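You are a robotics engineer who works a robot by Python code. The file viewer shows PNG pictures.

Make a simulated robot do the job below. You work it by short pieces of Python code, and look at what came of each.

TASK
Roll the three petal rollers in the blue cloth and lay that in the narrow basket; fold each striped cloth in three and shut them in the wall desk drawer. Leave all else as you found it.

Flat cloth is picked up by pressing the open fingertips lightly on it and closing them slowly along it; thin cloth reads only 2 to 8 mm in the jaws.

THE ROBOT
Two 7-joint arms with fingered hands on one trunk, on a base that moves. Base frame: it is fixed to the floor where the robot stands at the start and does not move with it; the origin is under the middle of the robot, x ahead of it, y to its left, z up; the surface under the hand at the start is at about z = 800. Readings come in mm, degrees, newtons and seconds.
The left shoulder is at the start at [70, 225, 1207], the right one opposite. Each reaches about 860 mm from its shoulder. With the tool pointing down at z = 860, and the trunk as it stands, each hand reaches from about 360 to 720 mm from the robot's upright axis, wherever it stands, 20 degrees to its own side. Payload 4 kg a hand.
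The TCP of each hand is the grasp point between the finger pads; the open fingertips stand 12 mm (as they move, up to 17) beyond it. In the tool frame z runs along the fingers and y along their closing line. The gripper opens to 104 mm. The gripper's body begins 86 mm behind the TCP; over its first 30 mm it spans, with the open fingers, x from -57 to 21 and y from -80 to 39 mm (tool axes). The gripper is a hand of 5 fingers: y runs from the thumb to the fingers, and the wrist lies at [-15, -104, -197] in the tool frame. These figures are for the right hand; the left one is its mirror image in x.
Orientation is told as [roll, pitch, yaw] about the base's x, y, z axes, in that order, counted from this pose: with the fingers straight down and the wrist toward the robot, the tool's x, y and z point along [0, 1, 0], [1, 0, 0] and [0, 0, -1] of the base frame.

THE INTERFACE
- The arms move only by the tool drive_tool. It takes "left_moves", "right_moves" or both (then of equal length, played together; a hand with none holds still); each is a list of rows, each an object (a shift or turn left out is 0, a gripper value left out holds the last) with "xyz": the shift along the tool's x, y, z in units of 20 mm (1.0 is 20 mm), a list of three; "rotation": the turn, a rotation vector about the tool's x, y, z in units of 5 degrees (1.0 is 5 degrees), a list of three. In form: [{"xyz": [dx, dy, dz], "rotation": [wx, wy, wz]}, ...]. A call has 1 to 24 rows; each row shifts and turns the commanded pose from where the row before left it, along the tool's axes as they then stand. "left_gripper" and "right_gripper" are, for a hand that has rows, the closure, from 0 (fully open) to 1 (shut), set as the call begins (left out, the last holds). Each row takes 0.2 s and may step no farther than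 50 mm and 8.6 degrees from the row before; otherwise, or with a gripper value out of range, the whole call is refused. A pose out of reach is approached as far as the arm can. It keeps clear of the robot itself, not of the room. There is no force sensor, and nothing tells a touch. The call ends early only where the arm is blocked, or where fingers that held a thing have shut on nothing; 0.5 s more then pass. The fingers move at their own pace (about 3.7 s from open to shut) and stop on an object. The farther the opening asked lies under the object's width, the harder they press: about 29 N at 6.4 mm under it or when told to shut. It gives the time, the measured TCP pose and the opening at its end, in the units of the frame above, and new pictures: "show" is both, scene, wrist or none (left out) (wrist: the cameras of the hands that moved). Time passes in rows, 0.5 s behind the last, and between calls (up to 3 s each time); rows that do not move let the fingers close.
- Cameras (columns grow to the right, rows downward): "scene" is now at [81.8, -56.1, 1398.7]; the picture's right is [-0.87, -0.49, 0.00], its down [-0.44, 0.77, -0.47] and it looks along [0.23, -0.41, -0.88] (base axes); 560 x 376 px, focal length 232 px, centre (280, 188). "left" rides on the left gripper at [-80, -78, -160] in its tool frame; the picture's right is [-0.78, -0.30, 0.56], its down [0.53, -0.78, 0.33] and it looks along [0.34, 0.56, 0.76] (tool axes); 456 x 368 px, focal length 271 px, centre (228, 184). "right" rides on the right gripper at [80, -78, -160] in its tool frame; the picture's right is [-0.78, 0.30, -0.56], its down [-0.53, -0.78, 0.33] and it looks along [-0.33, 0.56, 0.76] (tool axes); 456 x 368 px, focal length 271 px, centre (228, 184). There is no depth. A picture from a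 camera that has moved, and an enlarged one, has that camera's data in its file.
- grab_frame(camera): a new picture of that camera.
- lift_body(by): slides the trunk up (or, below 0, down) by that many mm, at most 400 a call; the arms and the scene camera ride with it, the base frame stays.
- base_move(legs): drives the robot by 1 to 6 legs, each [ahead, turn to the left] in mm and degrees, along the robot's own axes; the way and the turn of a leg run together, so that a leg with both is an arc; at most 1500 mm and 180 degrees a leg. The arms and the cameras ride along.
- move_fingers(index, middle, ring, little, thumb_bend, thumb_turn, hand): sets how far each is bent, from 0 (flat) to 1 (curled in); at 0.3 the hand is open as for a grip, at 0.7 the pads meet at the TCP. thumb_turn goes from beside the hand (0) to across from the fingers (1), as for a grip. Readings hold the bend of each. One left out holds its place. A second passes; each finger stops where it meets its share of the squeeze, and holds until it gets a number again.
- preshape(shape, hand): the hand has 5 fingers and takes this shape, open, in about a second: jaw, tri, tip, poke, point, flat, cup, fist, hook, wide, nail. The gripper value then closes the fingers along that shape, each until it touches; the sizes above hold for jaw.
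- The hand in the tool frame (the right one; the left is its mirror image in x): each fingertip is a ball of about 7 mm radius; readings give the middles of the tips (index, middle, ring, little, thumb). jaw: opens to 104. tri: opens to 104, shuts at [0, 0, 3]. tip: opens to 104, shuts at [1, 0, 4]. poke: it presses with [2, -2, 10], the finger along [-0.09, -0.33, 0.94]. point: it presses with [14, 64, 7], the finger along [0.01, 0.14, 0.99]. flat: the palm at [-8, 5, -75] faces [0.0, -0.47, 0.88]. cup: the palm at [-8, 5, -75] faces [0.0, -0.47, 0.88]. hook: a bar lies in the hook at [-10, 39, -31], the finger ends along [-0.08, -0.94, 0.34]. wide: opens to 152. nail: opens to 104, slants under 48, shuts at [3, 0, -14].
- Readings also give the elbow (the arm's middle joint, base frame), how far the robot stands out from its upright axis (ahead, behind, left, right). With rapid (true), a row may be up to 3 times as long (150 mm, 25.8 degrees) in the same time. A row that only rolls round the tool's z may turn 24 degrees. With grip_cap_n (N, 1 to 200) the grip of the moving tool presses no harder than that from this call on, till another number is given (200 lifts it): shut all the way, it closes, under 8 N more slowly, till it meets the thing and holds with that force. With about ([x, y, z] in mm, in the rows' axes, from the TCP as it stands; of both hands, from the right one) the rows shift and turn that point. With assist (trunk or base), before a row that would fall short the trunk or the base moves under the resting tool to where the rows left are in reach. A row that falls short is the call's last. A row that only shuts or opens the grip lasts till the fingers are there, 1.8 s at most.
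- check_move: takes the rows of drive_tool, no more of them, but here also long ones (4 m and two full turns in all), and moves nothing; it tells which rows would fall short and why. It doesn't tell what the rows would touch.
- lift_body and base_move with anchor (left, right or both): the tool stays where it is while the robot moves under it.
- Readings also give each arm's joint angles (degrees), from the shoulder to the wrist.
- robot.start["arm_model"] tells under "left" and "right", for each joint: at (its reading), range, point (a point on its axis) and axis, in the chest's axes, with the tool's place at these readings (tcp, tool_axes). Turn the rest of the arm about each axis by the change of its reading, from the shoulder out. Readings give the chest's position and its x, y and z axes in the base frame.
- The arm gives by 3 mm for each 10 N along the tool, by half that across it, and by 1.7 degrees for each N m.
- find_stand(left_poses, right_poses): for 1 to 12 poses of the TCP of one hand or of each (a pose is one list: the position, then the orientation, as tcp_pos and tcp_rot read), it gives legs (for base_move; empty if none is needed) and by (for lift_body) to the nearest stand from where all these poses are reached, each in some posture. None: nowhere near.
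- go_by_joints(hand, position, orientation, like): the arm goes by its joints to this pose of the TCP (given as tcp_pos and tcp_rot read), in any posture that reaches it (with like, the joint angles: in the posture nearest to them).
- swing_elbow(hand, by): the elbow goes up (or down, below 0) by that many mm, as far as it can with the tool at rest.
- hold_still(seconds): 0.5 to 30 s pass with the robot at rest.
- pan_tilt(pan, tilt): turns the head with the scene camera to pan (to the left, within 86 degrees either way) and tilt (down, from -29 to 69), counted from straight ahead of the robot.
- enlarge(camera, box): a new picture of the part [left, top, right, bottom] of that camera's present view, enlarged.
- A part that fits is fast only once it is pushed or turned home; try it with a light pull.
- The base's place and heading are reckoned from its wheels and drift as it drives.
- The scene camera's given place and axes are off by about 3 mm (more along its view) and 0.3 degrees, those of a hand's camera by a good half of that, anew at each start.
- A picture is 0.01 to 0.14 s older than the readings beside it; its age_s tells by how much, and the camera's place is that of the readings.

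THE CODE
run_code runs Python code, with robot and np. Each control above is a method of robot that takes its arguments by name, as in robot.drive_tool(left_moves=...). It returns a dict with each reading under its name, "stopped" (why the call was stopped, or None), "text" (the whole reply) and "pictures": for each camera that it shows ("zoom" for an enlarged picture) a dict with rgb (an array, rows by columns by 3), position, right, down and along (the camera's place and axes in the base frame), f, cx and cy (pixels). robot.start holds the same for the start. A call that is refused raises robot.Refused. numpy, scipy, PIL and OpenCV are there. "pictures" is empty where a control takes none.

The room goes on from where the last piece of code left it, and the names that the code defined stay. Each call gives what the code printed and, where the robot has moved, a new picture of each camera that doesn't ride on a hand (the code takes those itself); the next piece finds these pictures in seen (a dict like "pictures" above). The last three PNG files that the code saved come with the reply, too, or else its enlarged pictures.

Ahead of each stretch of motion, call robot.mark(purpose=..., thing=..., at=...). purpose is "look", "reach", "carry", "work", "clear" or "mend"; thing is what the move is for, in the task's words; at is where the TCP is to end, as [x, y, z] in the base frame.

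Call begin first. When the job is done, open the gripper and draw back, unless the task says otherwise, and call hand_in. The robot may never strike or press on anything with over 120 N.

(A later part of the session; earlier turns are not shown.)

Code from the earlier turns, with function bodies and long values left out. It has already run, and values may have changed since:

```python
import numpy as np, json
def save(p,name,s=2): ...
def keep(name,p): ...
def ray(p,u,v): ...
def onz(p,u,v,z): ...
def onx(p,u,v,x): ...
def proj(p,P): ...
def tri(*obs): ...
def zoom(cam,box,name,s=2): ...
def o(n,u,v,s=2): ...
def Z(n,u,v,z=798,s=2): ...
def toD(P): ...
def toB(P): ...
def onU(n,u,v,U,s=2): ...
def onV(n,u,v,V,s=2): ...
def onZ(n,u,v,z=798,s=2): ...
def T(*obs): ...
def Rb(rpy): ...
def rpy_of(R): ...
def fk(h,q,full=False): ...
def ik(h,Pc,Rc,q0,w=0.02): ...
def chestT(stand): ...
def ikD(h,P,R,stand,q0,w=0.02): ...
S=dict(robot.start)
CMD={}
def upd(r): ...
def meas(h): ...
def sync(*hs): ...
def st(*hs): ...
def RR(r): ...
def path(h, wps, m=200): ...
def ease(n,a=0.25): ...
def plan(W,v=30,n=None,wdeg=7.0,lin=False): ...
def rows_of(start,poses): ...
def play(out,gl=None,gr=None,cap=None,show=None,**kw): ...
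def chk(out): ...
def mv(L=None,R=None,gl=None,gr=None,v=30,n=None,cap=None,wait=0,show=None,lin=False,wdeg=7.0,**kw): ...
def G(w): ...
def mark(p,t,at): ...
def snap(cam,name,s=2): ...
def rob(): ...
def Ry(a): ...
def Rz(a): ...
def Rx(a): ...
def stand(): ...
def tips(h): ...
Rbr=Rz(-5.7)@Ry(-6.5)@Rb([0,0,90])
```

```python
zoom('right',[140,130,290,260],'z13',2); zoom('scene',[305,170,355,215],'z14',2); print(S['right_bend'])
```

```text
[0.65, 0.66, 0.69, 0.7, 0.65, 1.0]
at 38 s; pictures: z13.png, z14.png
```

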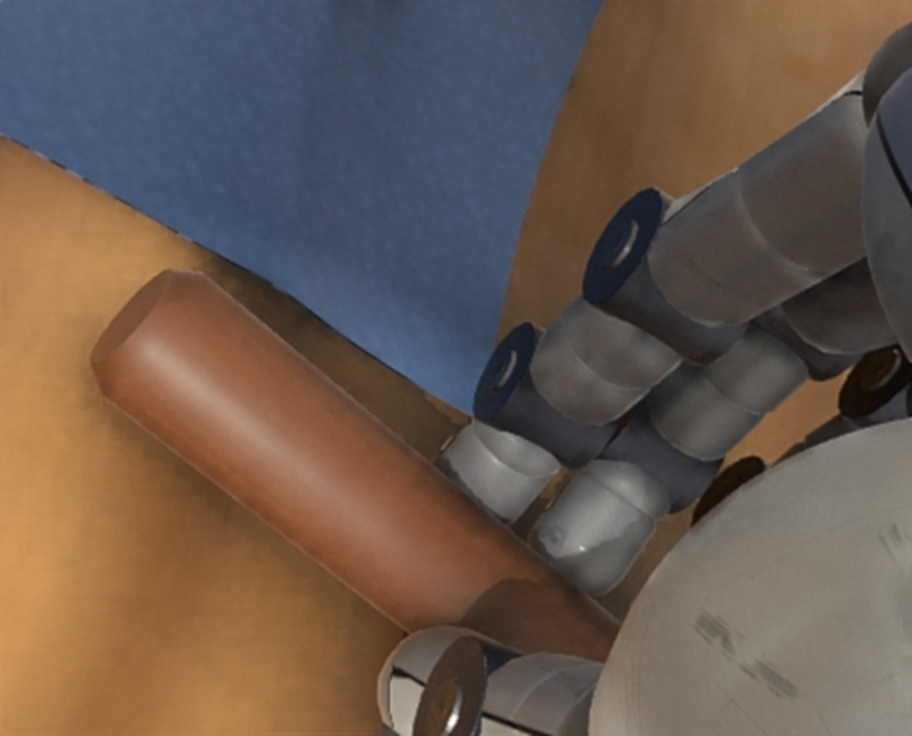

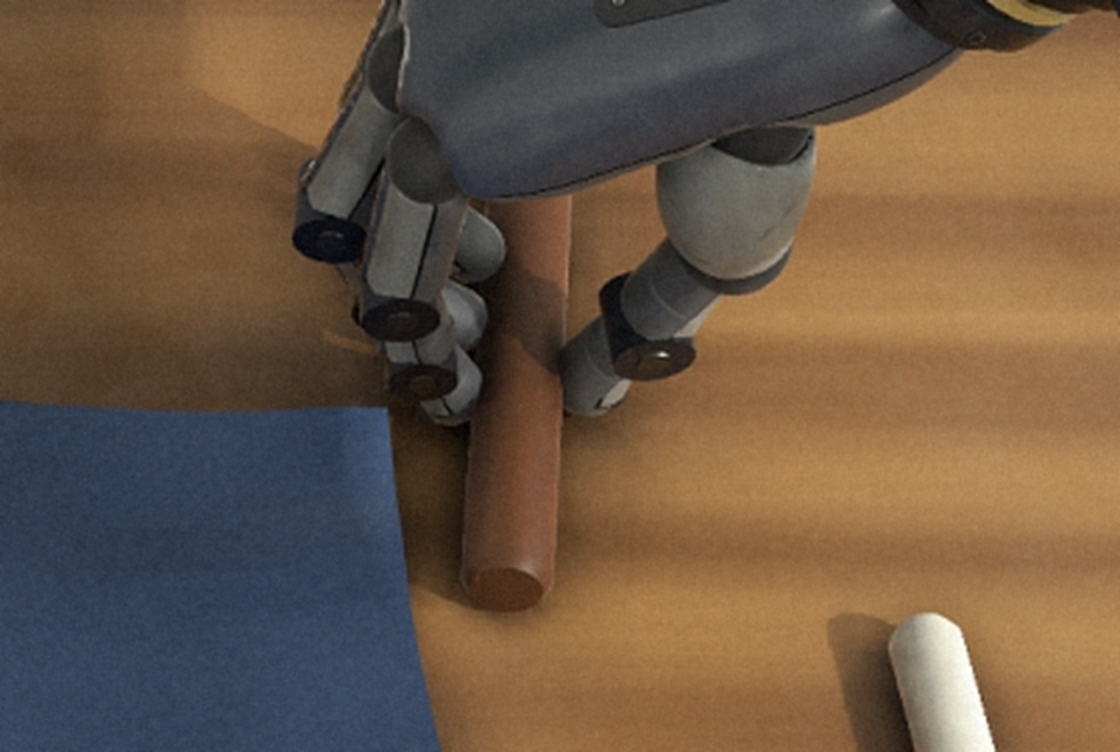

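```python
mark('carry','brown petal roller',(497,-100,817))
Rbp=Rz(-84.3)@Rbr
mv(R=[((698,-293.4,826),Rbr),((680,-290,845),Rbr)],n=5); st('right')
if not S['stopped']:
    out=plan({'right':[((580,-210,862),Rz(-42)@Rbr),((500,-104,850),Rz(-82)@Rbr),((495,-100,836),Rbp)]},v=26)
    c=chk(out); print(c['text'][:200])
    if 'would fall short' not in c['text']: play(out); st('right')
snap('right','r10');snap('left','l10'); zoom('scene',[190,150,410,310],'z15',2);
```

```text
right P [ 680.  -290.   845.2] rpy [-6.7 -0.2 84.3] err [0.  0.  0.2] w 9.7 q [ 46.  19. -26.  63.  65. -83. -72.] elb [ 359.3 -453.  1001. ]
t 39.8 stopped None chest [  48.6 -130.6 1206.3]
every row is in reach
right fingertips at the last pose, as now bent (base frame): [[425.0, -294.0, 831.0], [417.0, -308.0, 834.0], [407.0, -322.0, 840.0], [401.0, -334.0, 853.0], [398.0, -288.0, 833.
right P [ 494.6 -100.3  836.6] rpy [-6.7  0.   0.1] err [-0.4 -0.3  0.6] w 9.7 q [  21.   -1.  -53.  107.  -17. -101.   46.] elb [ 246.4 -334.7  903. ]
t 43.8 stopped None chest [  48.4 -130.5 1206.6]
at 44 s; pictures: scene, r10.png, l10.png, z15.png
```

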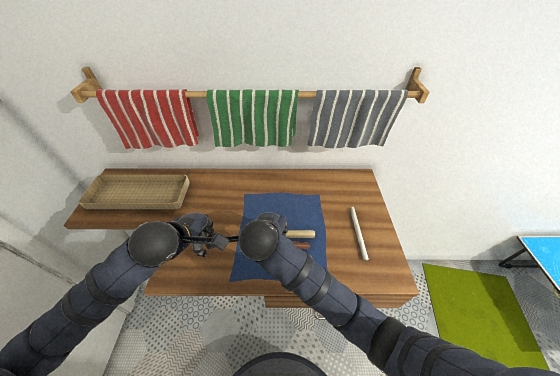

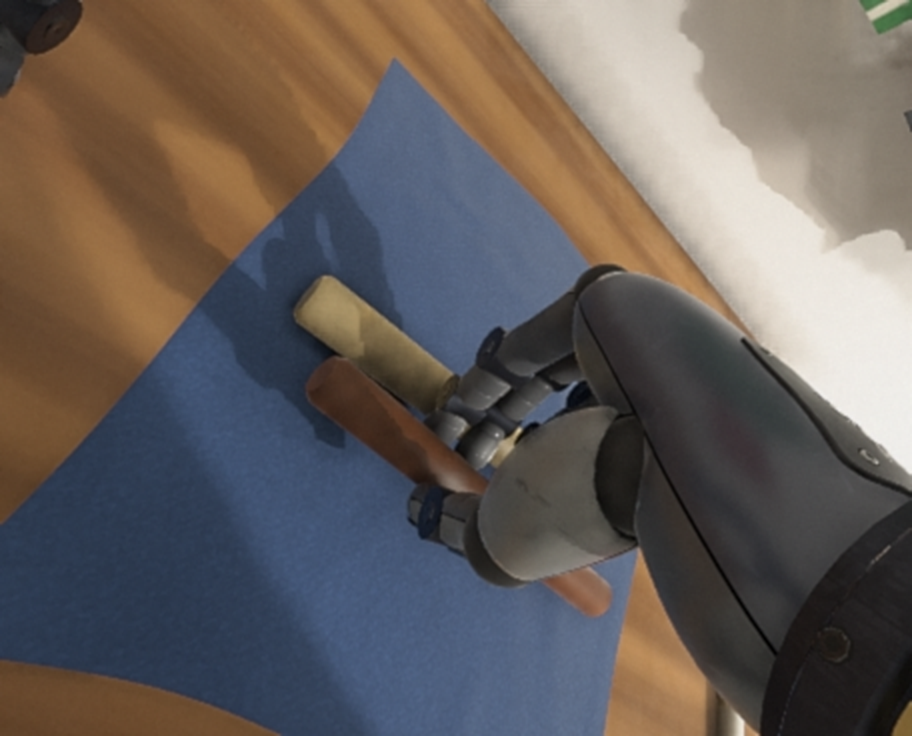

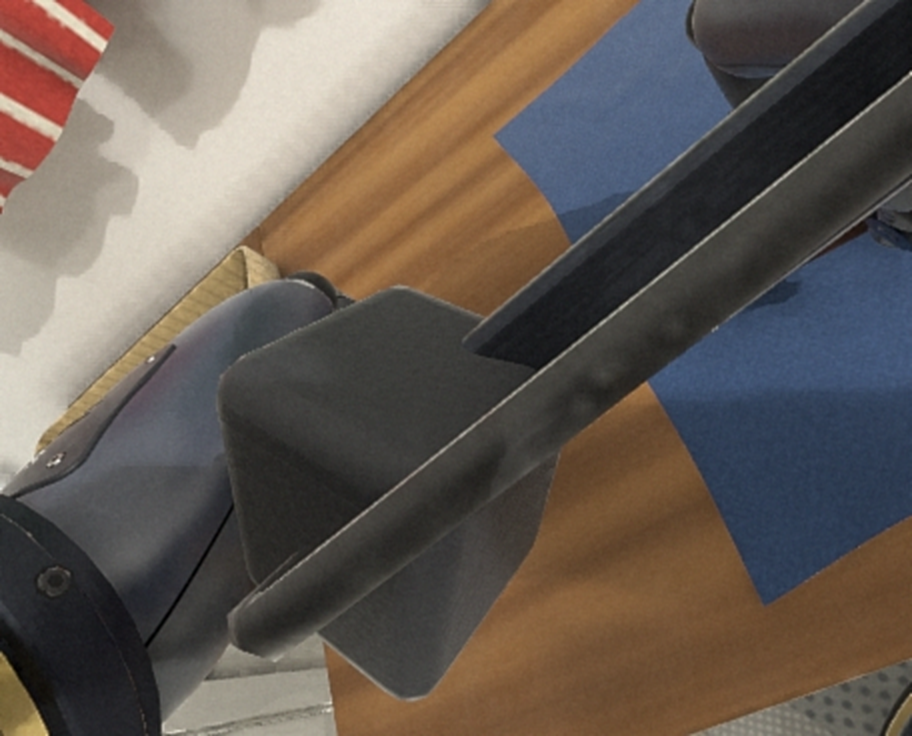

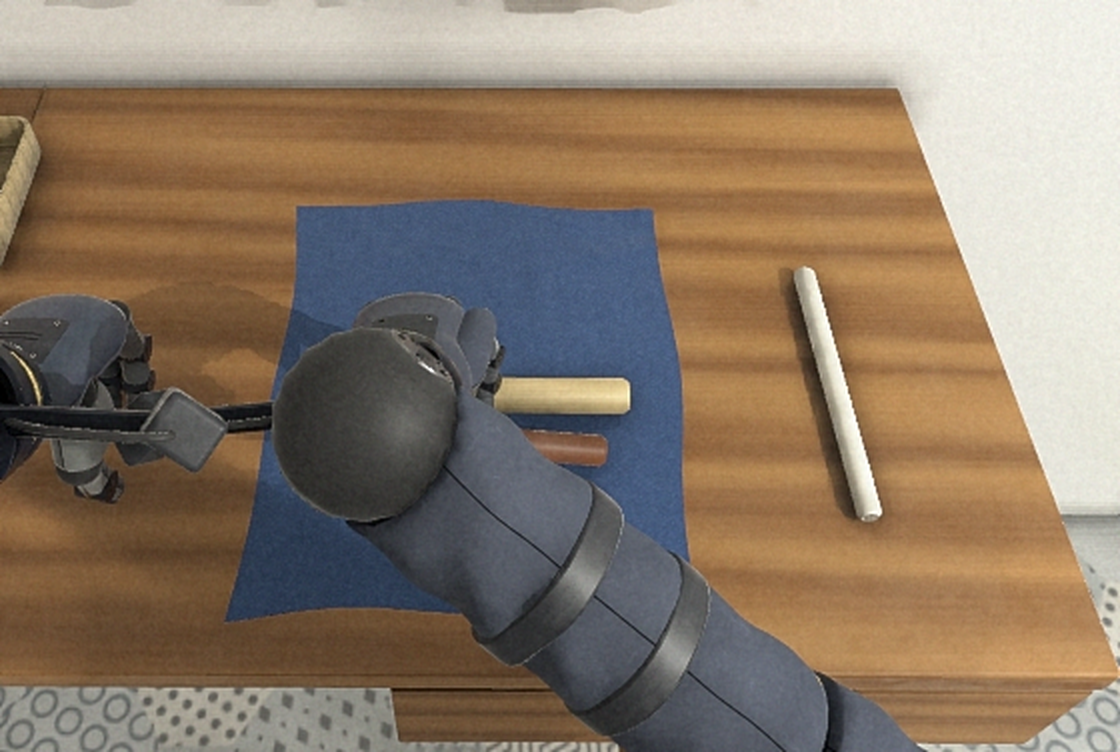

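```python
A=T(o('r10',600,601),o('z15',605,450)); print(A); print(onZ('r10',320,381,834),onU('r10',320,381,495), tips('right'))
```

```text
(array([ 491.6, -211.9,  823.9]), [0.4, 0.3])
[496.9 -46.6 834. ] [495.  -45.6 837.6] [[ 507.7  -95.6  830.9]
 [ 506.8 -111.1  833.6]
 [ 503.6 -128.6  839.4]
 [ 502.1 -141.3  853.3]
 [ 480.5 -101.5  834.1]]
at 44 s; pictures: none, as the robot has not moved
```

```python
mv(R=[((493,-102,815.3),Rz(1.2)@Rx(-1.5)@Rbp)],n=4); st('right')
mark('clear','brown petal roller',(490,-110,850))
mv(R=[(CMD['right'][0],)],gr=G(26),n=1); st('right'); print(tips('right'))
mark('reach','white petal roller',(541,-365,812))
Rw=Rb([0,0,89.5])
out=plan({'right':[((491,-108,840),Rbp),((505,-220,866),Rb([0,0,35])),((538,-350,850),Rb([0,0,84])),((541,-364.5,834),Rw)]},v=28)
c=chk(out); print(c['text'][:200])
if 'would fall short' not in c['text']: play(out,gr=G(29)); st('right')
snap('right','r11');snap('left','l11'); zoom('scene',[190,150,410,310],'z16',2);
```

```text
right P [ 492.2 -102.9  816.1] rpy [-8.3 -0.1  1.2] err [-0.8 -0.9  0.8] w 9.7 q [ 20.   0. -54. 105. -18. -98.  46.] elb [ 240.4 -340.7  900. ]
t 45.0 stopped None chest [  48.3 -130.4 1206.6]
right P [ 491.9 -102.8  816.5] rpy [-8.2 -0.1  1.2] err [-1.1 -0.8  1.2] w 27.0 q [ 20.   0. -54. 105. -18. -98.  46.] elb [ 240.4 -340.7  900. ]
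t 46.5 stopped None chest [  48.2 -130.5 1206.6]
[[ 513.4  -96.8  812. ]
 [ 514.3 -114.7  814.7]
 [ 512.7 -130.3  820.9]
 [ 516.  -142.3  834.1]
 [ 470.1 -103.5  813.9]]
every row is in reach
right fingertips at the last pose, as now bent (base frame): [[348.0, -532.0, 831.0], [364.0, -538.0, 831.0], [379.0, -546.0, 835.0], [394.0, -550.0, 847.0], [336.0, -573.0, 832.
right P [ 540.3 -365.   834.8] rpy [-0.1  0.1 89.4] err [-0.7 -0.5  0.8] w 28.1 q [ 32.  44. -32.  90.  85. -82. -67.] elb [ 262.5 -574.9 1005. ]
t 50.7 stopped None chest [  48.4 -130.7 1206.7]
at 51 s; pictures: scene, r11.png, l11.png, z16.png
```

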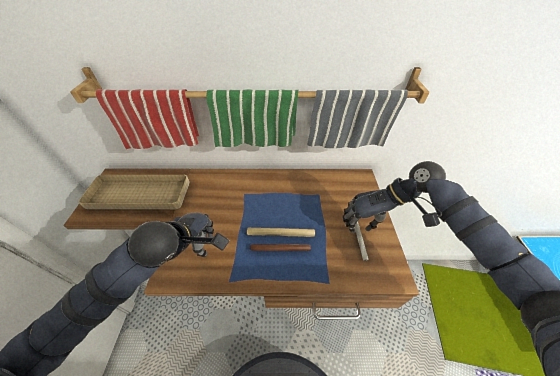

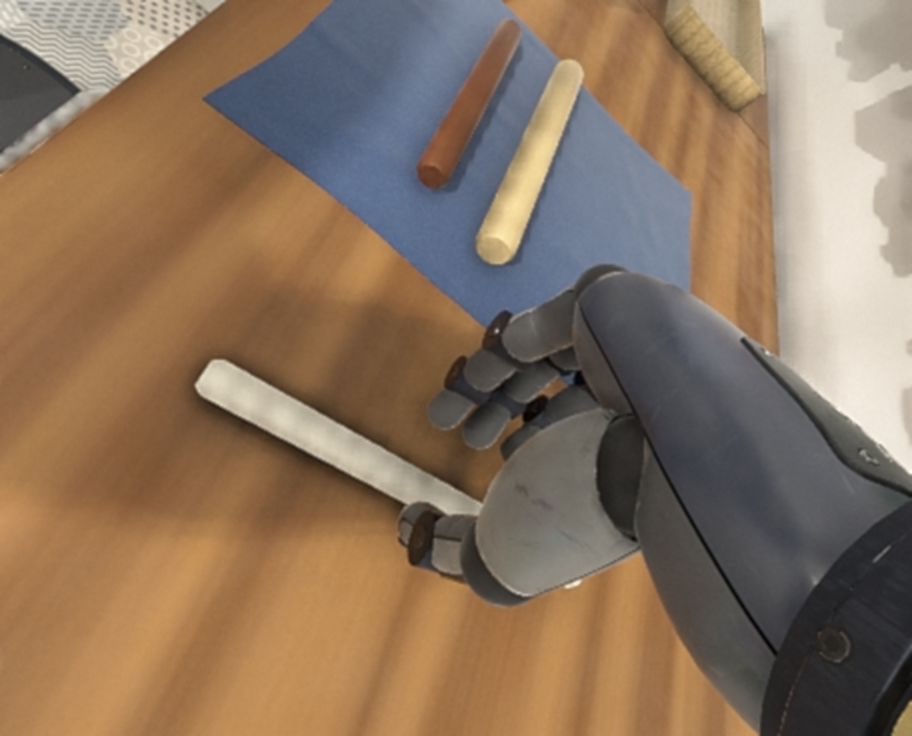

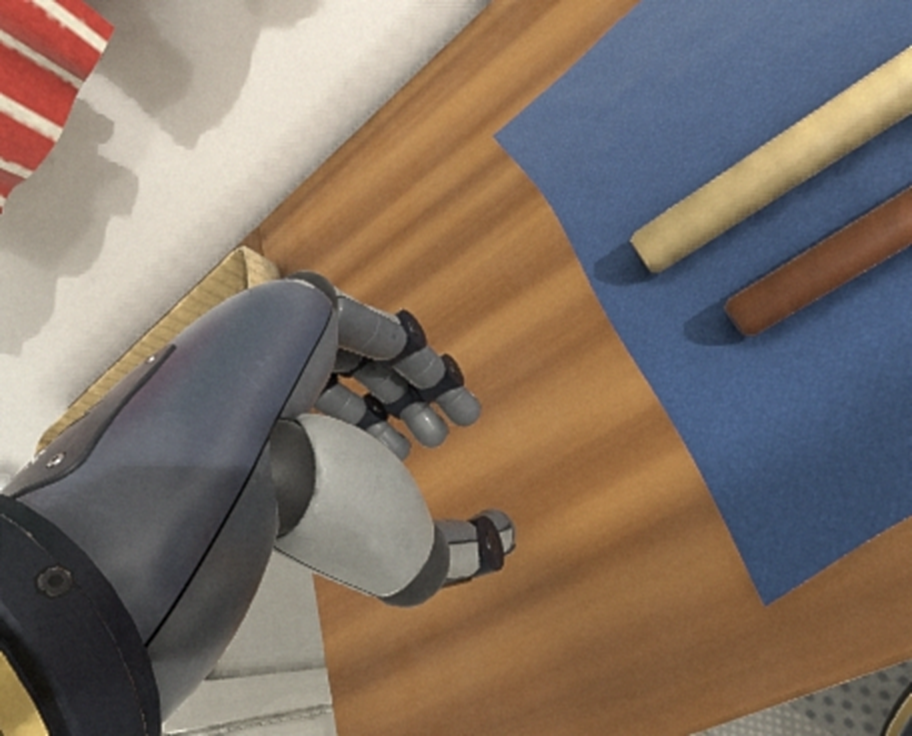

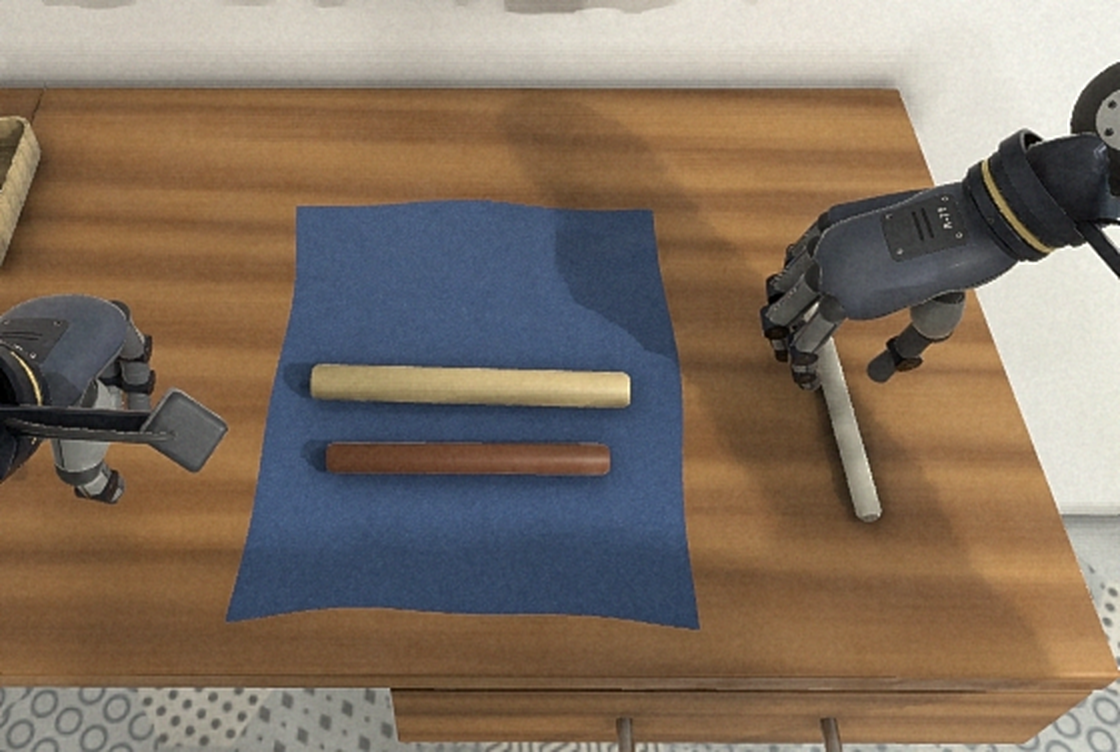

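```python
print(onZ('r11',205,378,807.5),onZ('r11',440,497,807.5))
print('yel',T(o('r11',496,249),o('z16',630,391)),T(o('l11',640,256),o('z16',312,381)));print('br',T(o('r11',432,175),o('z16',609,459)),T(o('l11',734,321),o('z16',328,457)))
Rw=Rb([0,-3,89.5])
mv(R=[((543,-364.7,810),Rw)],n=4); st('right'); print(tips('right'))
mv(R=[(CMD['right'][0],)],gr=1,n=1,cap=10); st('right'); print(tips('right'))
mark('carry','white petal roller',(450,-127,817))
mv(R=[((543,-364.7,826),Rw)],n=3); st('right'); print(tips('right'))
snap('right','r12');
```

```text
[ 457.7 -368.3  807.5] [ 556.6 -363.8  807.5]
yel (array([ 538.8, -232.8,  813. ]), [0.0, 0.0]) (array([548.5, -30.2, 807.9]), [0.0, 0.0])
br (array([ 492.6, -216. ,  810.4]), [0.4, 0.4]) (array([497.7, -44.5, 803.4]), [0.1, 0.0])
right P [ 542.  -365.   812.7] rpy [ 0.1 -2.8 89.4] err [-1.  -0.3  2.7] w 28.4 q [ 30.  42. -31.  86.  87. -80. -72.] elb [ 258.8 -568.9  997. ]
t 51.7 stopped None chest [  48.3 -130.8 1206.8]
[[ 536.1 -343.2  810.1]
 [ 554.2 -342.9  810.2]
 [ 569.8 -343.7  813.7]
 [ 586.  -342.4  825.4]
 [ 541.7 -386.7  809. ]]
right P [ 542.7 -365.3  812.8] rpy [-0.3 -3.1 89.5] err [-0.3 -0.6  2.8] w 7.0 q [ 30.  42. -31.  85.  87. -80. -72.] elb [ 258.8 -568.9  997. ]
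t 53.3 stopped None chest [  48.  -130.5 1206.7]
[[ 537.  -356.   809.6]
 [ 554.  -354.8  809.1]
 [ 570.8 -357.7  812.1]
 [ 585.  -360.5  824.9]
 [ 542.7 -378.9  808.7]]
right P [ 542.7 -365.5  827.2] rpy [ 0.  -3.1 89.4] err [-0.3 -0.8  1.2] w 6.8 q [ 30.  43. -31.  87.  88. -81. -70.] elb [ 260.  -571.7 1001. ]
t 54.3 stopped None chest [  48.6 -130.7 1206.7]
[[ 537.1 -355.3  823.7]
 [ 553.5 -355.8  824.6]
 [ 569.6 -360.   827.3]
 [ 585.  -360.7  839.1]
 [ 542.6 -378.1  823.8]]
at 54 s; pictures: scene, r12.png
```

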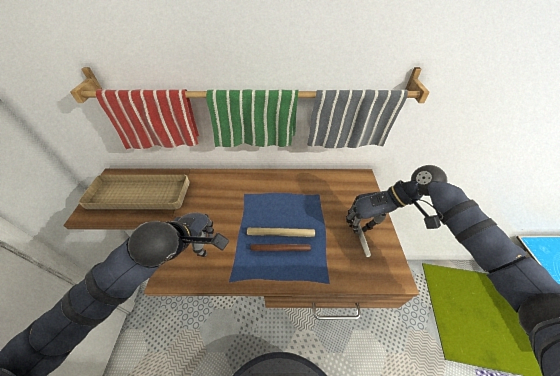

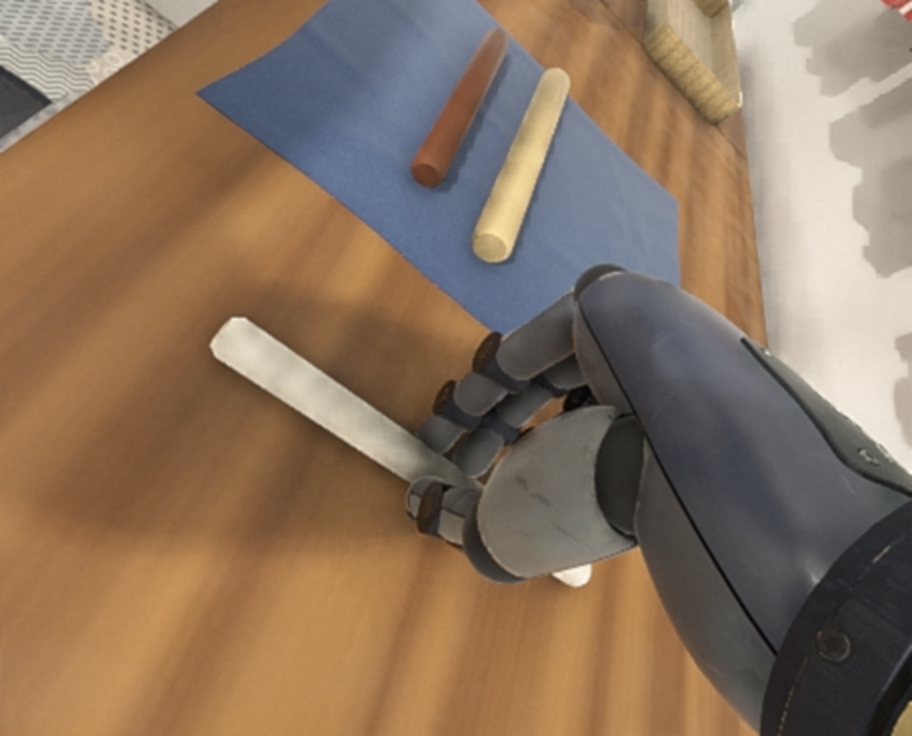

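```python
Rwp=Rb([0,-3,0])
mark('carry','white petal roller',(455,-127,817))
out=plan({'right':[((525,-330,850),Rb([0,-3,76])),((470,-200,850),Rb([0,-3,22])),((455,-130,832),Rwp)],
          'left':[((462,80,868),Rb([0,0,0])),((455,100,860),Rb([0,0,0])),((452,105,858),Rb([0,0,0]))]},v=26)
c=chk(out); print(c['text'][:200])
if 'would fall short' not in c['text']: play(out); st()
snap('right','r13');snap('left','l13'); zoom('scene',[190,150,410,310],'z17',2);
```

```text
every row is in reach
left fingertips at the last pose, as now bent (base frame): [[474.0, -103.0, 854.0], [481.0, -88.0, 854.0], [489.0, -73.0, 858.0], [497.0, -60.0, 870.0], [433.0, -79.0, 855.0]]
r
left P [452.1 105.  858.6] rpy [ 0.1 -0.2 -0.3] err [ 0.1 -0.   0.6] w 31.3 q [  0.  49. -23. 136.  19. -80.  47.] elb [136.9 336.8 983. ]
right P [ 454.4 -131.   832.9] rpy [ 0.  -3.2  0.3] err [-0.6 -1.   0.9] w 6.5 q [ 10.   7. -52. 120. -19. -95.  48.] elb [ 190.6 -381.4  885. ]
t 58.7 stopped None chest [  48.5 -130.7 1206.6]
at 59 s; pictures: scene, r13.png, l13.png, z17.png
```

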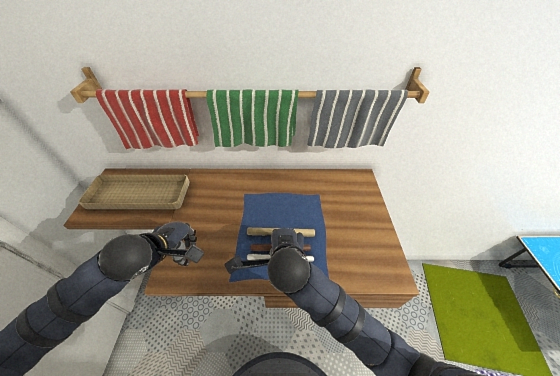

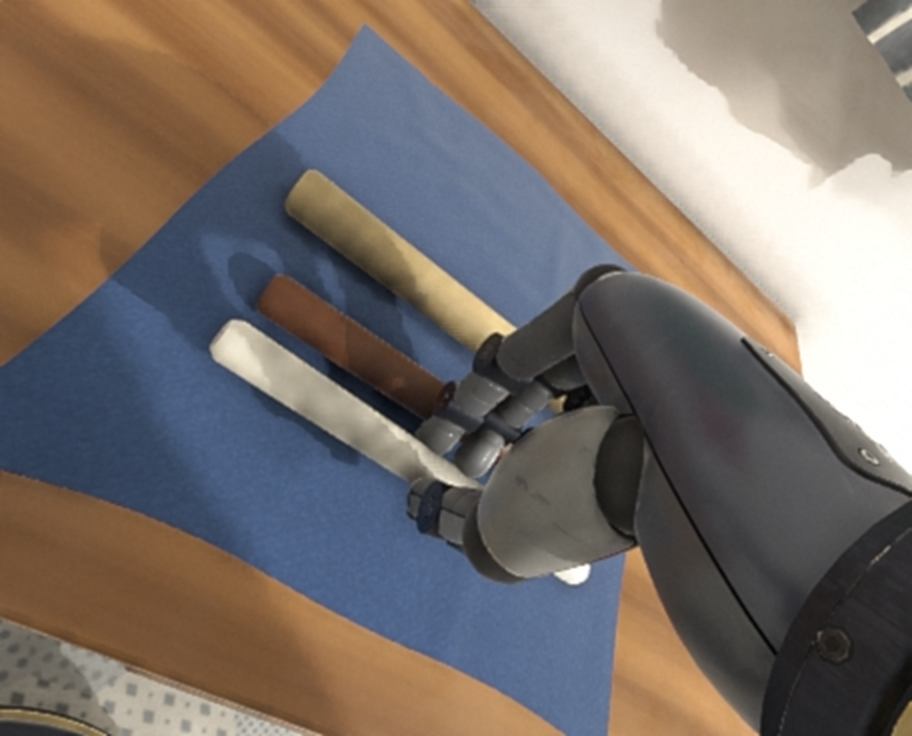

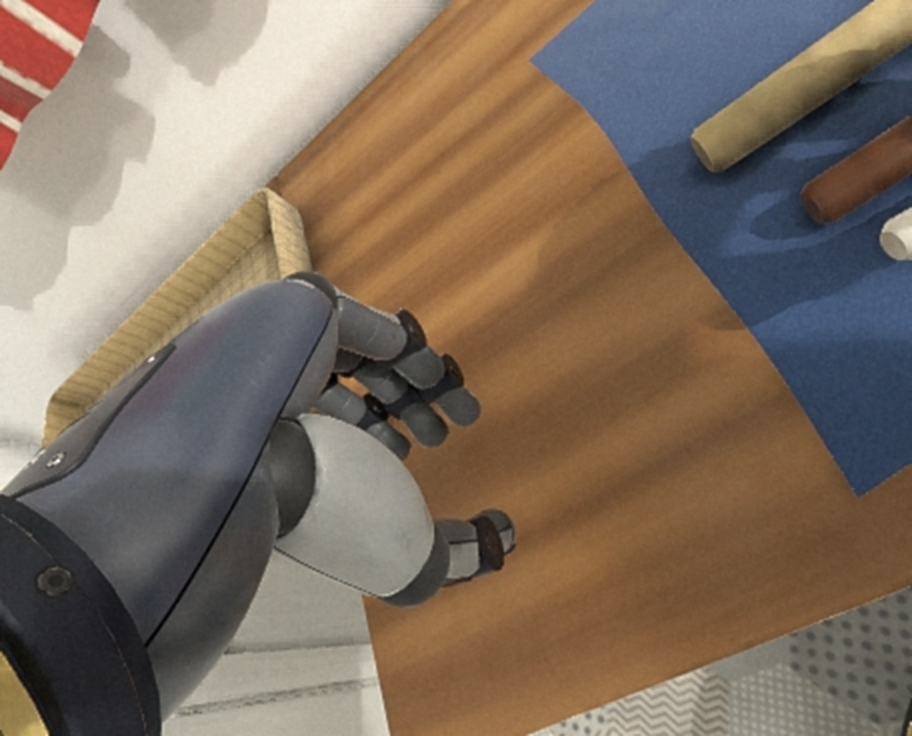

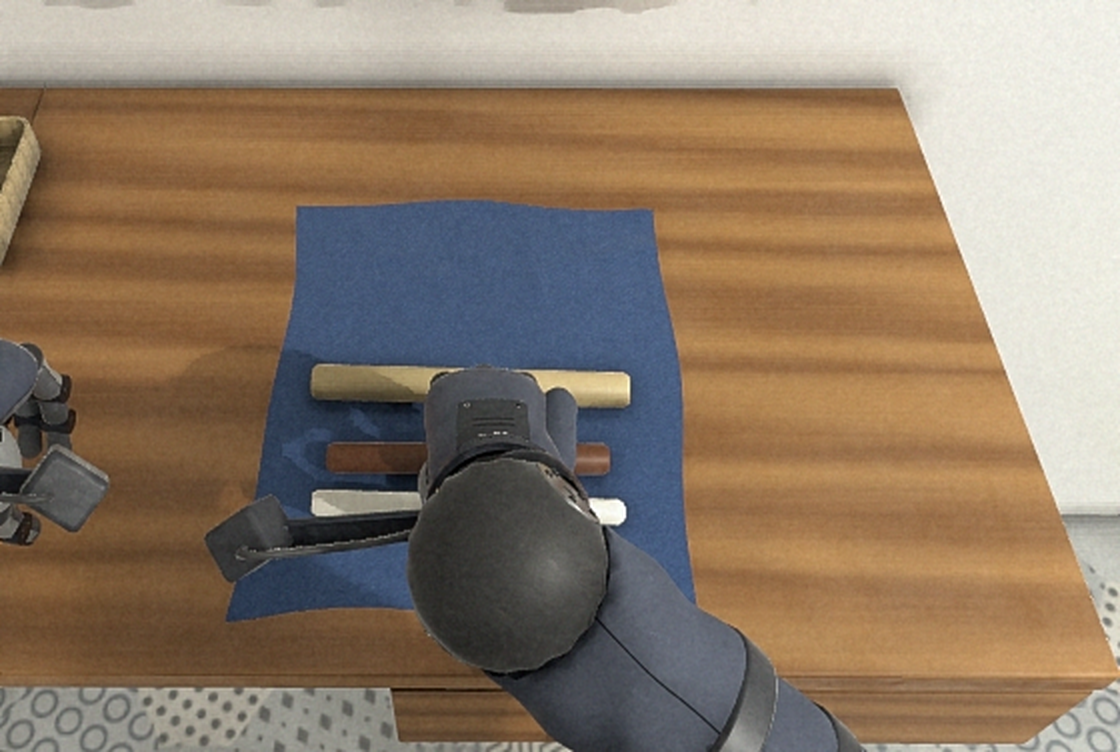

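```python
mv(R=[((458,-129,817.5),Rb([0,-2,2]))],n=3); st('right')
mark('clear','white petal roller',(456,-132,845))
mv(R=[(CMD['right'][0],)],gr=G(21),n=1)
mark('reach','near corners of the blue cloth',(424,-241,815))
RL=Rb([0,1.5,-10]);RRt=Rb([0,1.5,10])
out=plan({'right':[((457,-131,840),Rwp),((435,-215,848),Rb([0,0,8])),((424,-240,834),RRt)],
          'left':[((450,95,857),Rb([0,0,-1])),((432,15,848),Rb([0,1,-8])),((427,-20,834),RL)]},v=26)
c=chk(out); print(c['text'][:200])
if 'would fall short' not in c['text']: play(out,gl=G(31),gr=G(31)); st()
snap('right','r14');snap('left','l14'); zoom('scene',[190,150,410,310],'z18',2);
```

```text
right P [ 457.2 -128.9  821.3] rpy [ 0.1 -2.   1.8] err [-0.8  0.1  3.8] w 0.8 q [ 10.   8. -51. 118. -17. -93.  47.] elb [ 191.8 -384.2  886. ]
t 59.8 stopped None chest [  48.  -130.4 1206.7]
every row is in reach
left fingertips at the last pose, as now bent (base frame): [[397.0, -210.0, 829.0], [407.0, -196.0, 829.0], [417.0, -183.0, 833.0], [428.0, -171.0, 845.0], [361.0, -178.0, 831.0
left P [427.1 -20.  833.9] rpy [  0.2   1.1 -10.3] err [ 0.1 -0.  -0.1] w 31.6 q [  8.  31. -43. 134.   5. -89.  43.] elb [169.8 252.9 920.9]
right P [ 423.3 -240.4  834.9] rpy [-0.1  1.6  9.9] err [-0.7 -0.4  0.9] w 30.2 q [  3.  27. -38. 135.   3. -90.  38.] elb [ 152.4 -494.8  908. ]
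t 63.2 stopped None chest [  48.5 -130.7 1206.2]
at 63 s; pictures: scene, r14.png, l14.png, z18.png
```

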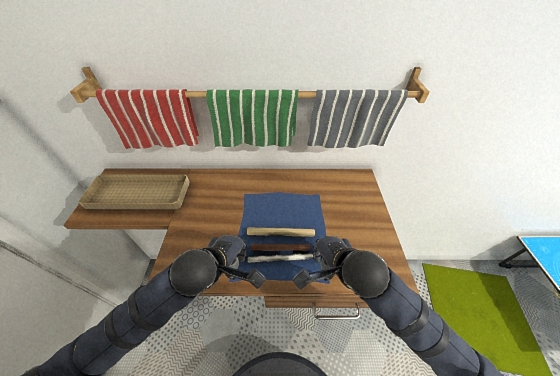

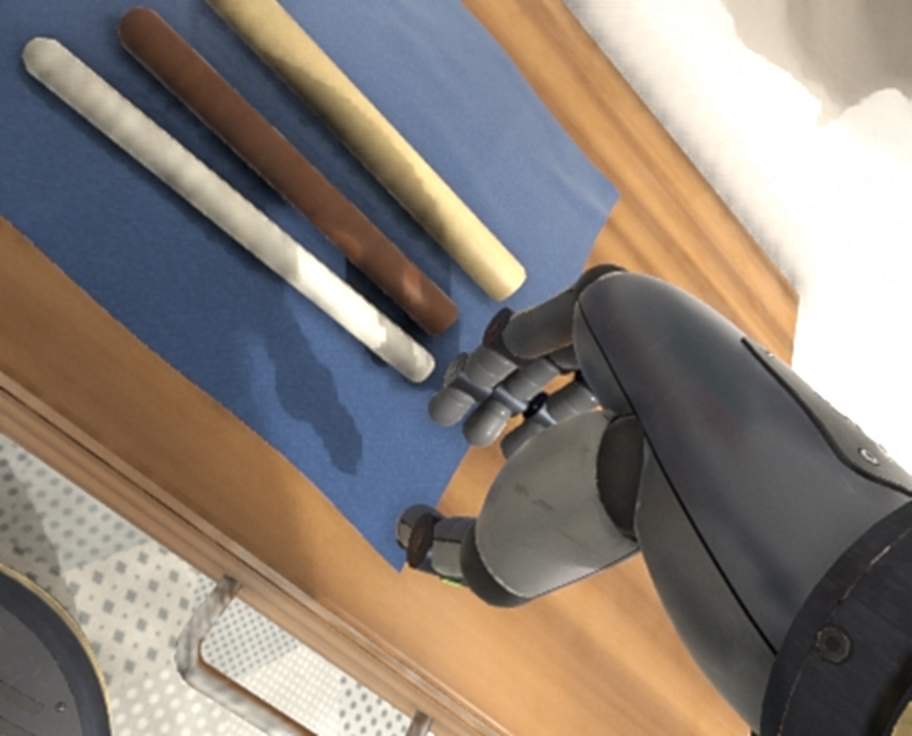

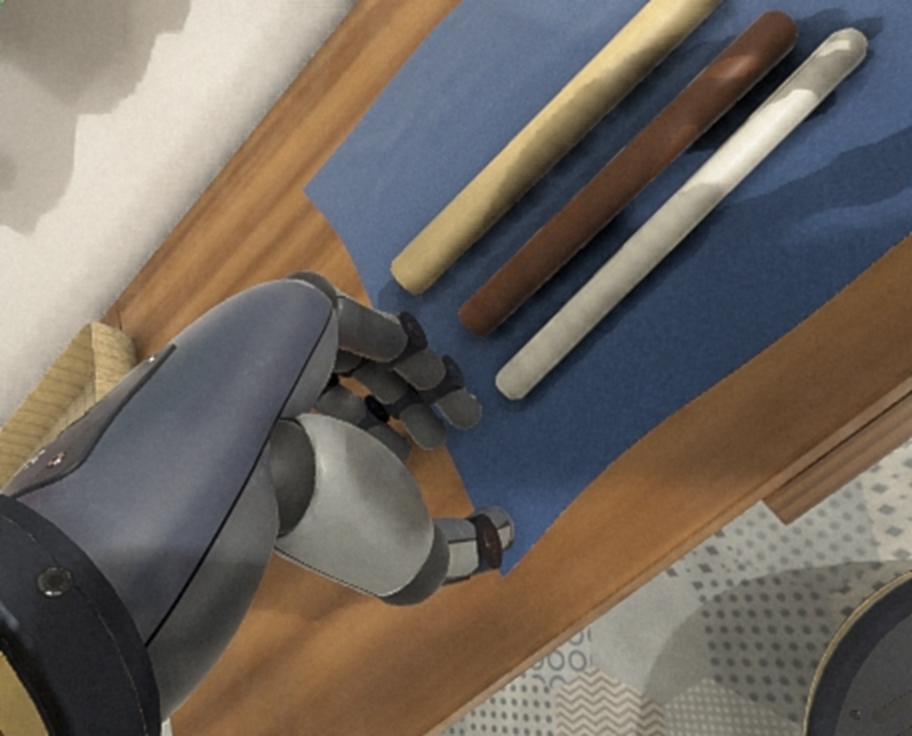

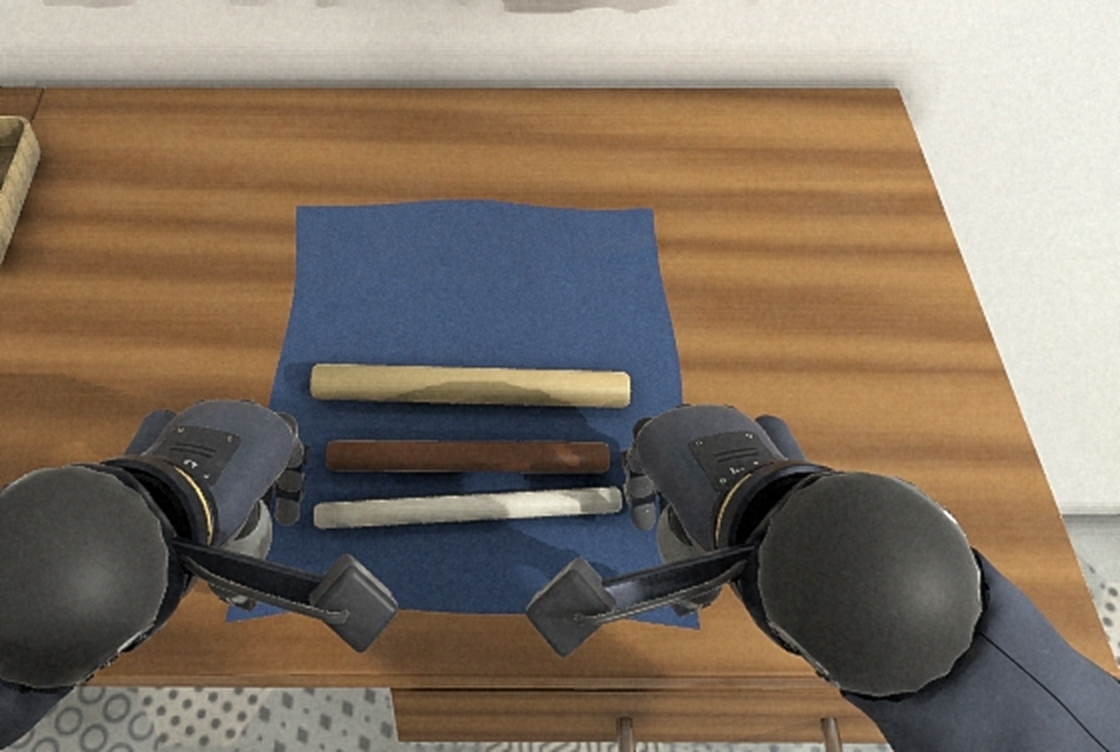

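```python
mark('reach','near corners of the blue cloth',(424,-241,813))
mv(L=[((427,-20,813.5),)],R=[((424.5,-241,813.5),)],n=3); st(); print(tips('left'),tips('right'))
pl,pr=CMD['left'][0],CMD['right'][0]
dl=CMD['left'][1][:,1]*np.array([1,1,0]); dr=CMD['right'][1][:,1]*np.array([1,1,0])
mv(L=[(pl+dl*9,)],R=[(pr+dr*9,)],gl=1,gr=1,cap=20,n=4,wait=3); st(); print(tips('left'),tips('right'))
snap('right','r15');snap('left','l15'); zoom('scene',[190,150,410,310],'z19',2);
```

```text
left P [427.2 -19.9 813.5] rpy [  0.1   1.2 -10.3] err [0.2 0.1 0. ] w 31.6 q [  6.  31. -43. 132.   3. -85.  43.] elb [160.1 255.2 920. ]
right P [ 423.7 -241.2  814.9] rpy [-0.1  1.5  9.9] err [-0.8 -0.2  1.4] w 30.2 q [  2.  28. -39. 132.   1. -86.  38.] elb [ 142.9 -497.9  909. ]
t 64.2 stopped None chest [  48.4 -130.6 1206.2]
[[447.6 -29.2 809.2]
 [451.  -12.5 810.4]
 [454.6   2.2 813.1]
 [459.4  16.8 824.5]
 [403.4 -16.  810.9]] [[ 445.  -231.   810.5]
 [ 448.2 -248.7  810.4]
 [ 450.9 -263.5  814.9]
 [ 456.  -278.3  827.5]
 [ 400.9 -245.3  812.9]]
left P [436.  -21.9 813. ] rpy [  0.1   1.1 -10.3] err [ 0.1 -0.3 -0.5] w 0.0 q [  7.  31. -43. 130.   4. -85.  42.] elb [166.1 251.3 919. ]
right P [ 432.6 -240.3  814. ] rpy [-0.1  1.5  9.9] err [-0.7 -0.9  0.5] w 0.0 q [  3.  27. -38. 131.   2. -86.  38.] elb [ 149.3 -495.1  908. ]
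t 66.1 stopped None chest [  48.4 -130.6 1206.1]
[[438.6 -28.  809. ]
 [436.7 -10.9 809.3]
 [441.    4.1 812.5]
 [444.5  20.2 825.5]
 [432.7 -20.8 810.2]] [[ 434.9 -234.3  809.2]
 [ 437.5 -250.8  811.1]
 [ 441.2 -266.2  813.4]
 [ 446.3 -282.5  826.7]
 [ 426.7 -242.1  810.8]]
at 67 s; pictures: scene, r15.png, l15.png, z19.png
```

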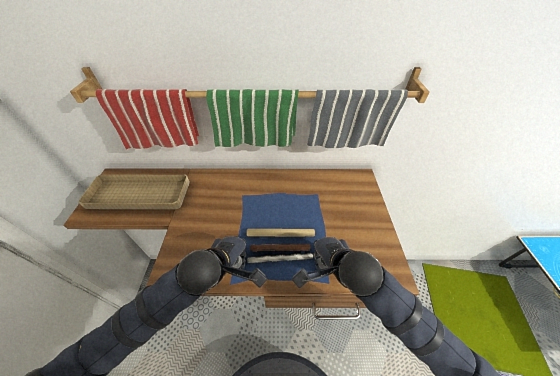

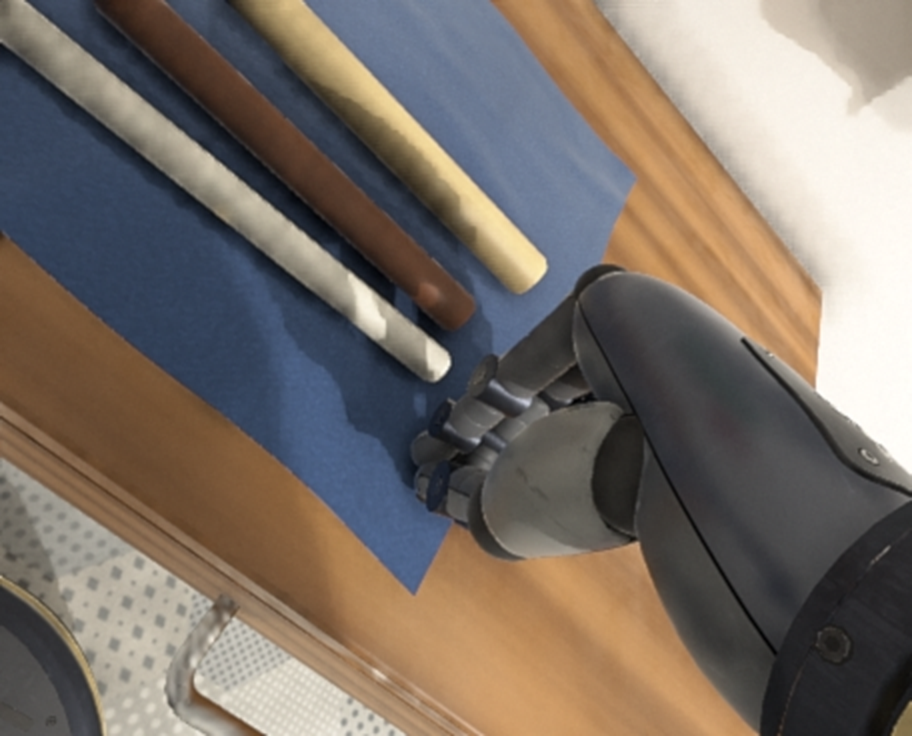

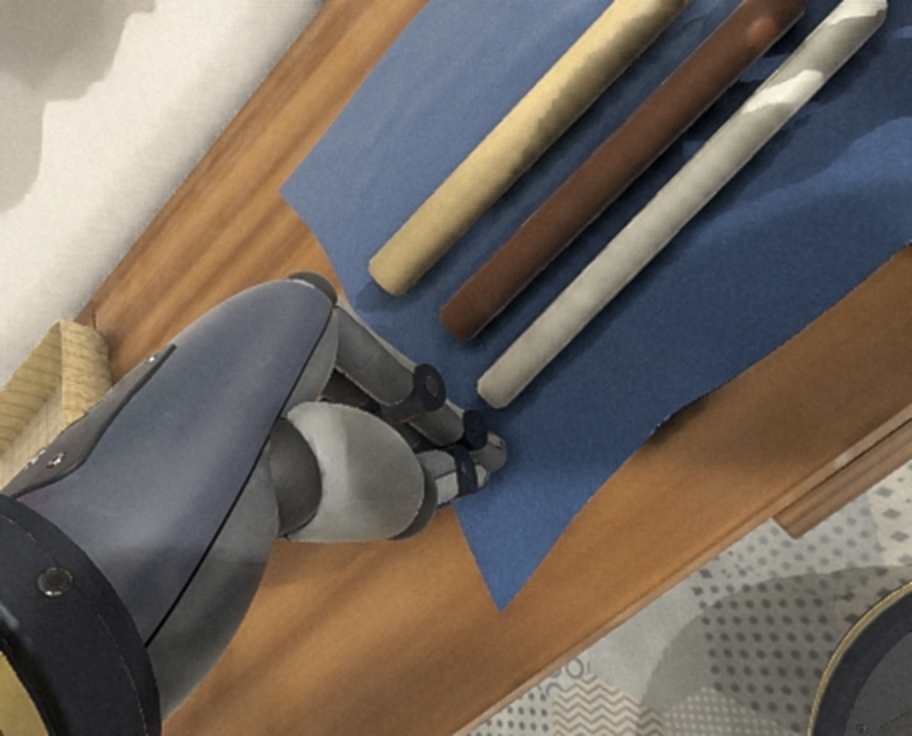

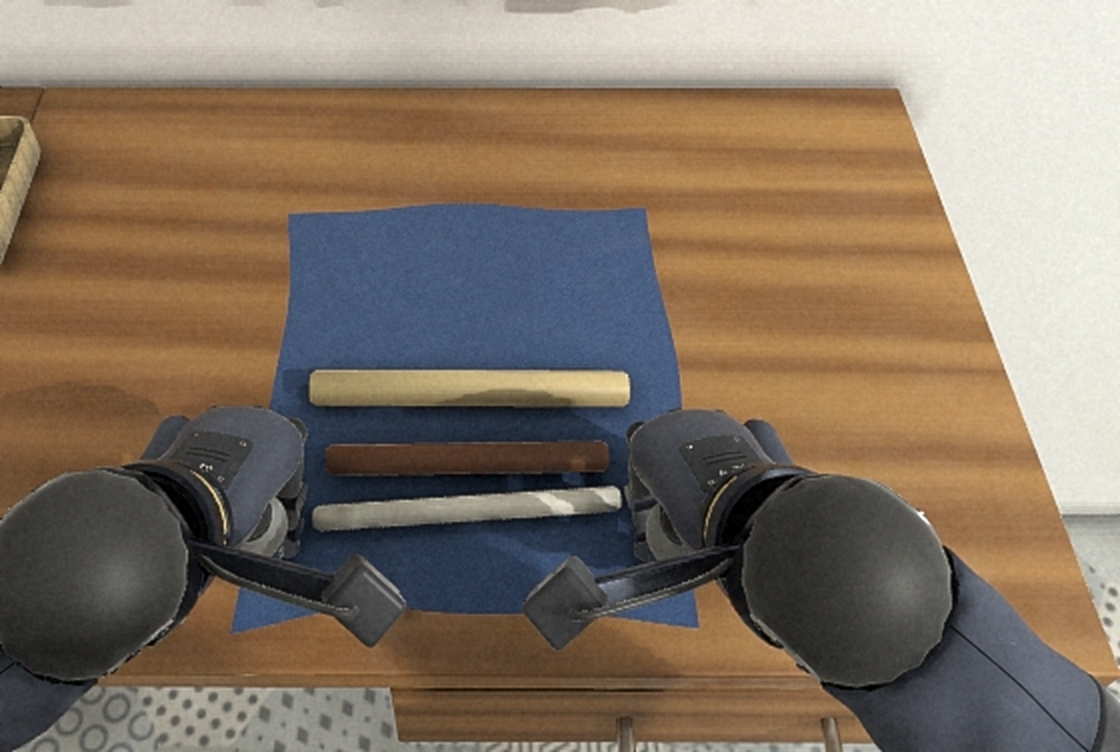

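```python
print(onZ('l15',501,611,801),onZ('l15',560,530,801),onZ('r15',414,596,801),onZ('r15',350,532,801))
mark('mend','near corners of the blue cloth',(428,-241,810))
mv(L=[((432,-21,820),),((427,-21,820),)],R=[((430,-241,820),),((427,-241,820),)],gl=G(36),gr=G(36),n=6)
mv(L=[((427,-21,809.3),)],R=[((427,-241,809),)],n=2); st(); print(tips('left'),tips('right'))
pl,pr=CMD['left'][0],CMD['right'][0]
mv(L=[(pl+dl*8,)],R=[(pr+dr*8,)],gl=1,gr=1,cap=20,n=5,wait=3); st(); print(tips('left'),tips('right'))
snap('right','r16');snap('left','l16'); zoom('scene',[190,150,410,310],'z20',2);
```

```text
[394.2  -2.5 801. ] [403. -35. 801.] [ 395.6 -259.2  801. ] [ 399.3 -227.7  801. ]
left P [427.6 -21.3 812.5] rpy [  0.    0.6 -10.3] err [ 0.6 -0.3  3.2] w 34.3 q [  6.  32. -44. 131.   3. -84.  44.] elb [161.5 256.9 922. ]
right P [ 425.9 -241.   811.7] rpy [-0.1  1.3  9.9] err [-1.1 -0.   2.7] w 37.3 q [  1.  28. -39. 132.   1. -85.  38.] elb [ 141.6 -497.4  909. ]
t 69.5 stopped None chest [  47.5 -130.7 1206.4]
[[451.  -32.1 807.9]
 [452.5 -14.9 808.1]
 [456.9   0.2 812.3]
 [462.9  16.4 824. ]
 [402.1 -17.  809.6]] [[ 450.7 -230.5  808. ]
 [ 451.8 -247.   808.1]
 [ 456.8 -263.9  810.5]
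 [ 460.9 -278.1  823.5]
 [ 400.3 -245.1  810.1]]
left P [435.4 -22.1 812.8] rpy [  0.1   0.9 -10.3] err [0.6 0.3 3.5] w 0.0 q [  7.  31. -44. 130.   4. -84.  43.] elb [168.5 253.4 921. ]
right P [ 433.3 -239.5  811.7] rpy [0.  1.4 9.9] err [-1.6  0.1  2.7] w 0.0 q [  3.  27. -38. 130.   2. -85.  37.] elb [ 148.5 -493.3  907. ]
t 71.6 stopped None chest [  47.2 -130.6 1206.1]
[[438.7 -30.8 807.8]
 [436.7 -10.4 808.2]
 [440.2   4.3 812.4]
 [445.5  19.8 825.8]
 [429.6 -22.6 809. ]] [[ 437.1 -235.6  807.3]
 [ 435.2 -250.6  807.3]
 [ 438.3 -267.3  811.3]
 [ 443.  -281.4  823.9]
 [ 429.4 -241.3  809.6]]
at 73 s; pictures: scene, r16.png, l16.png, z20.png
```

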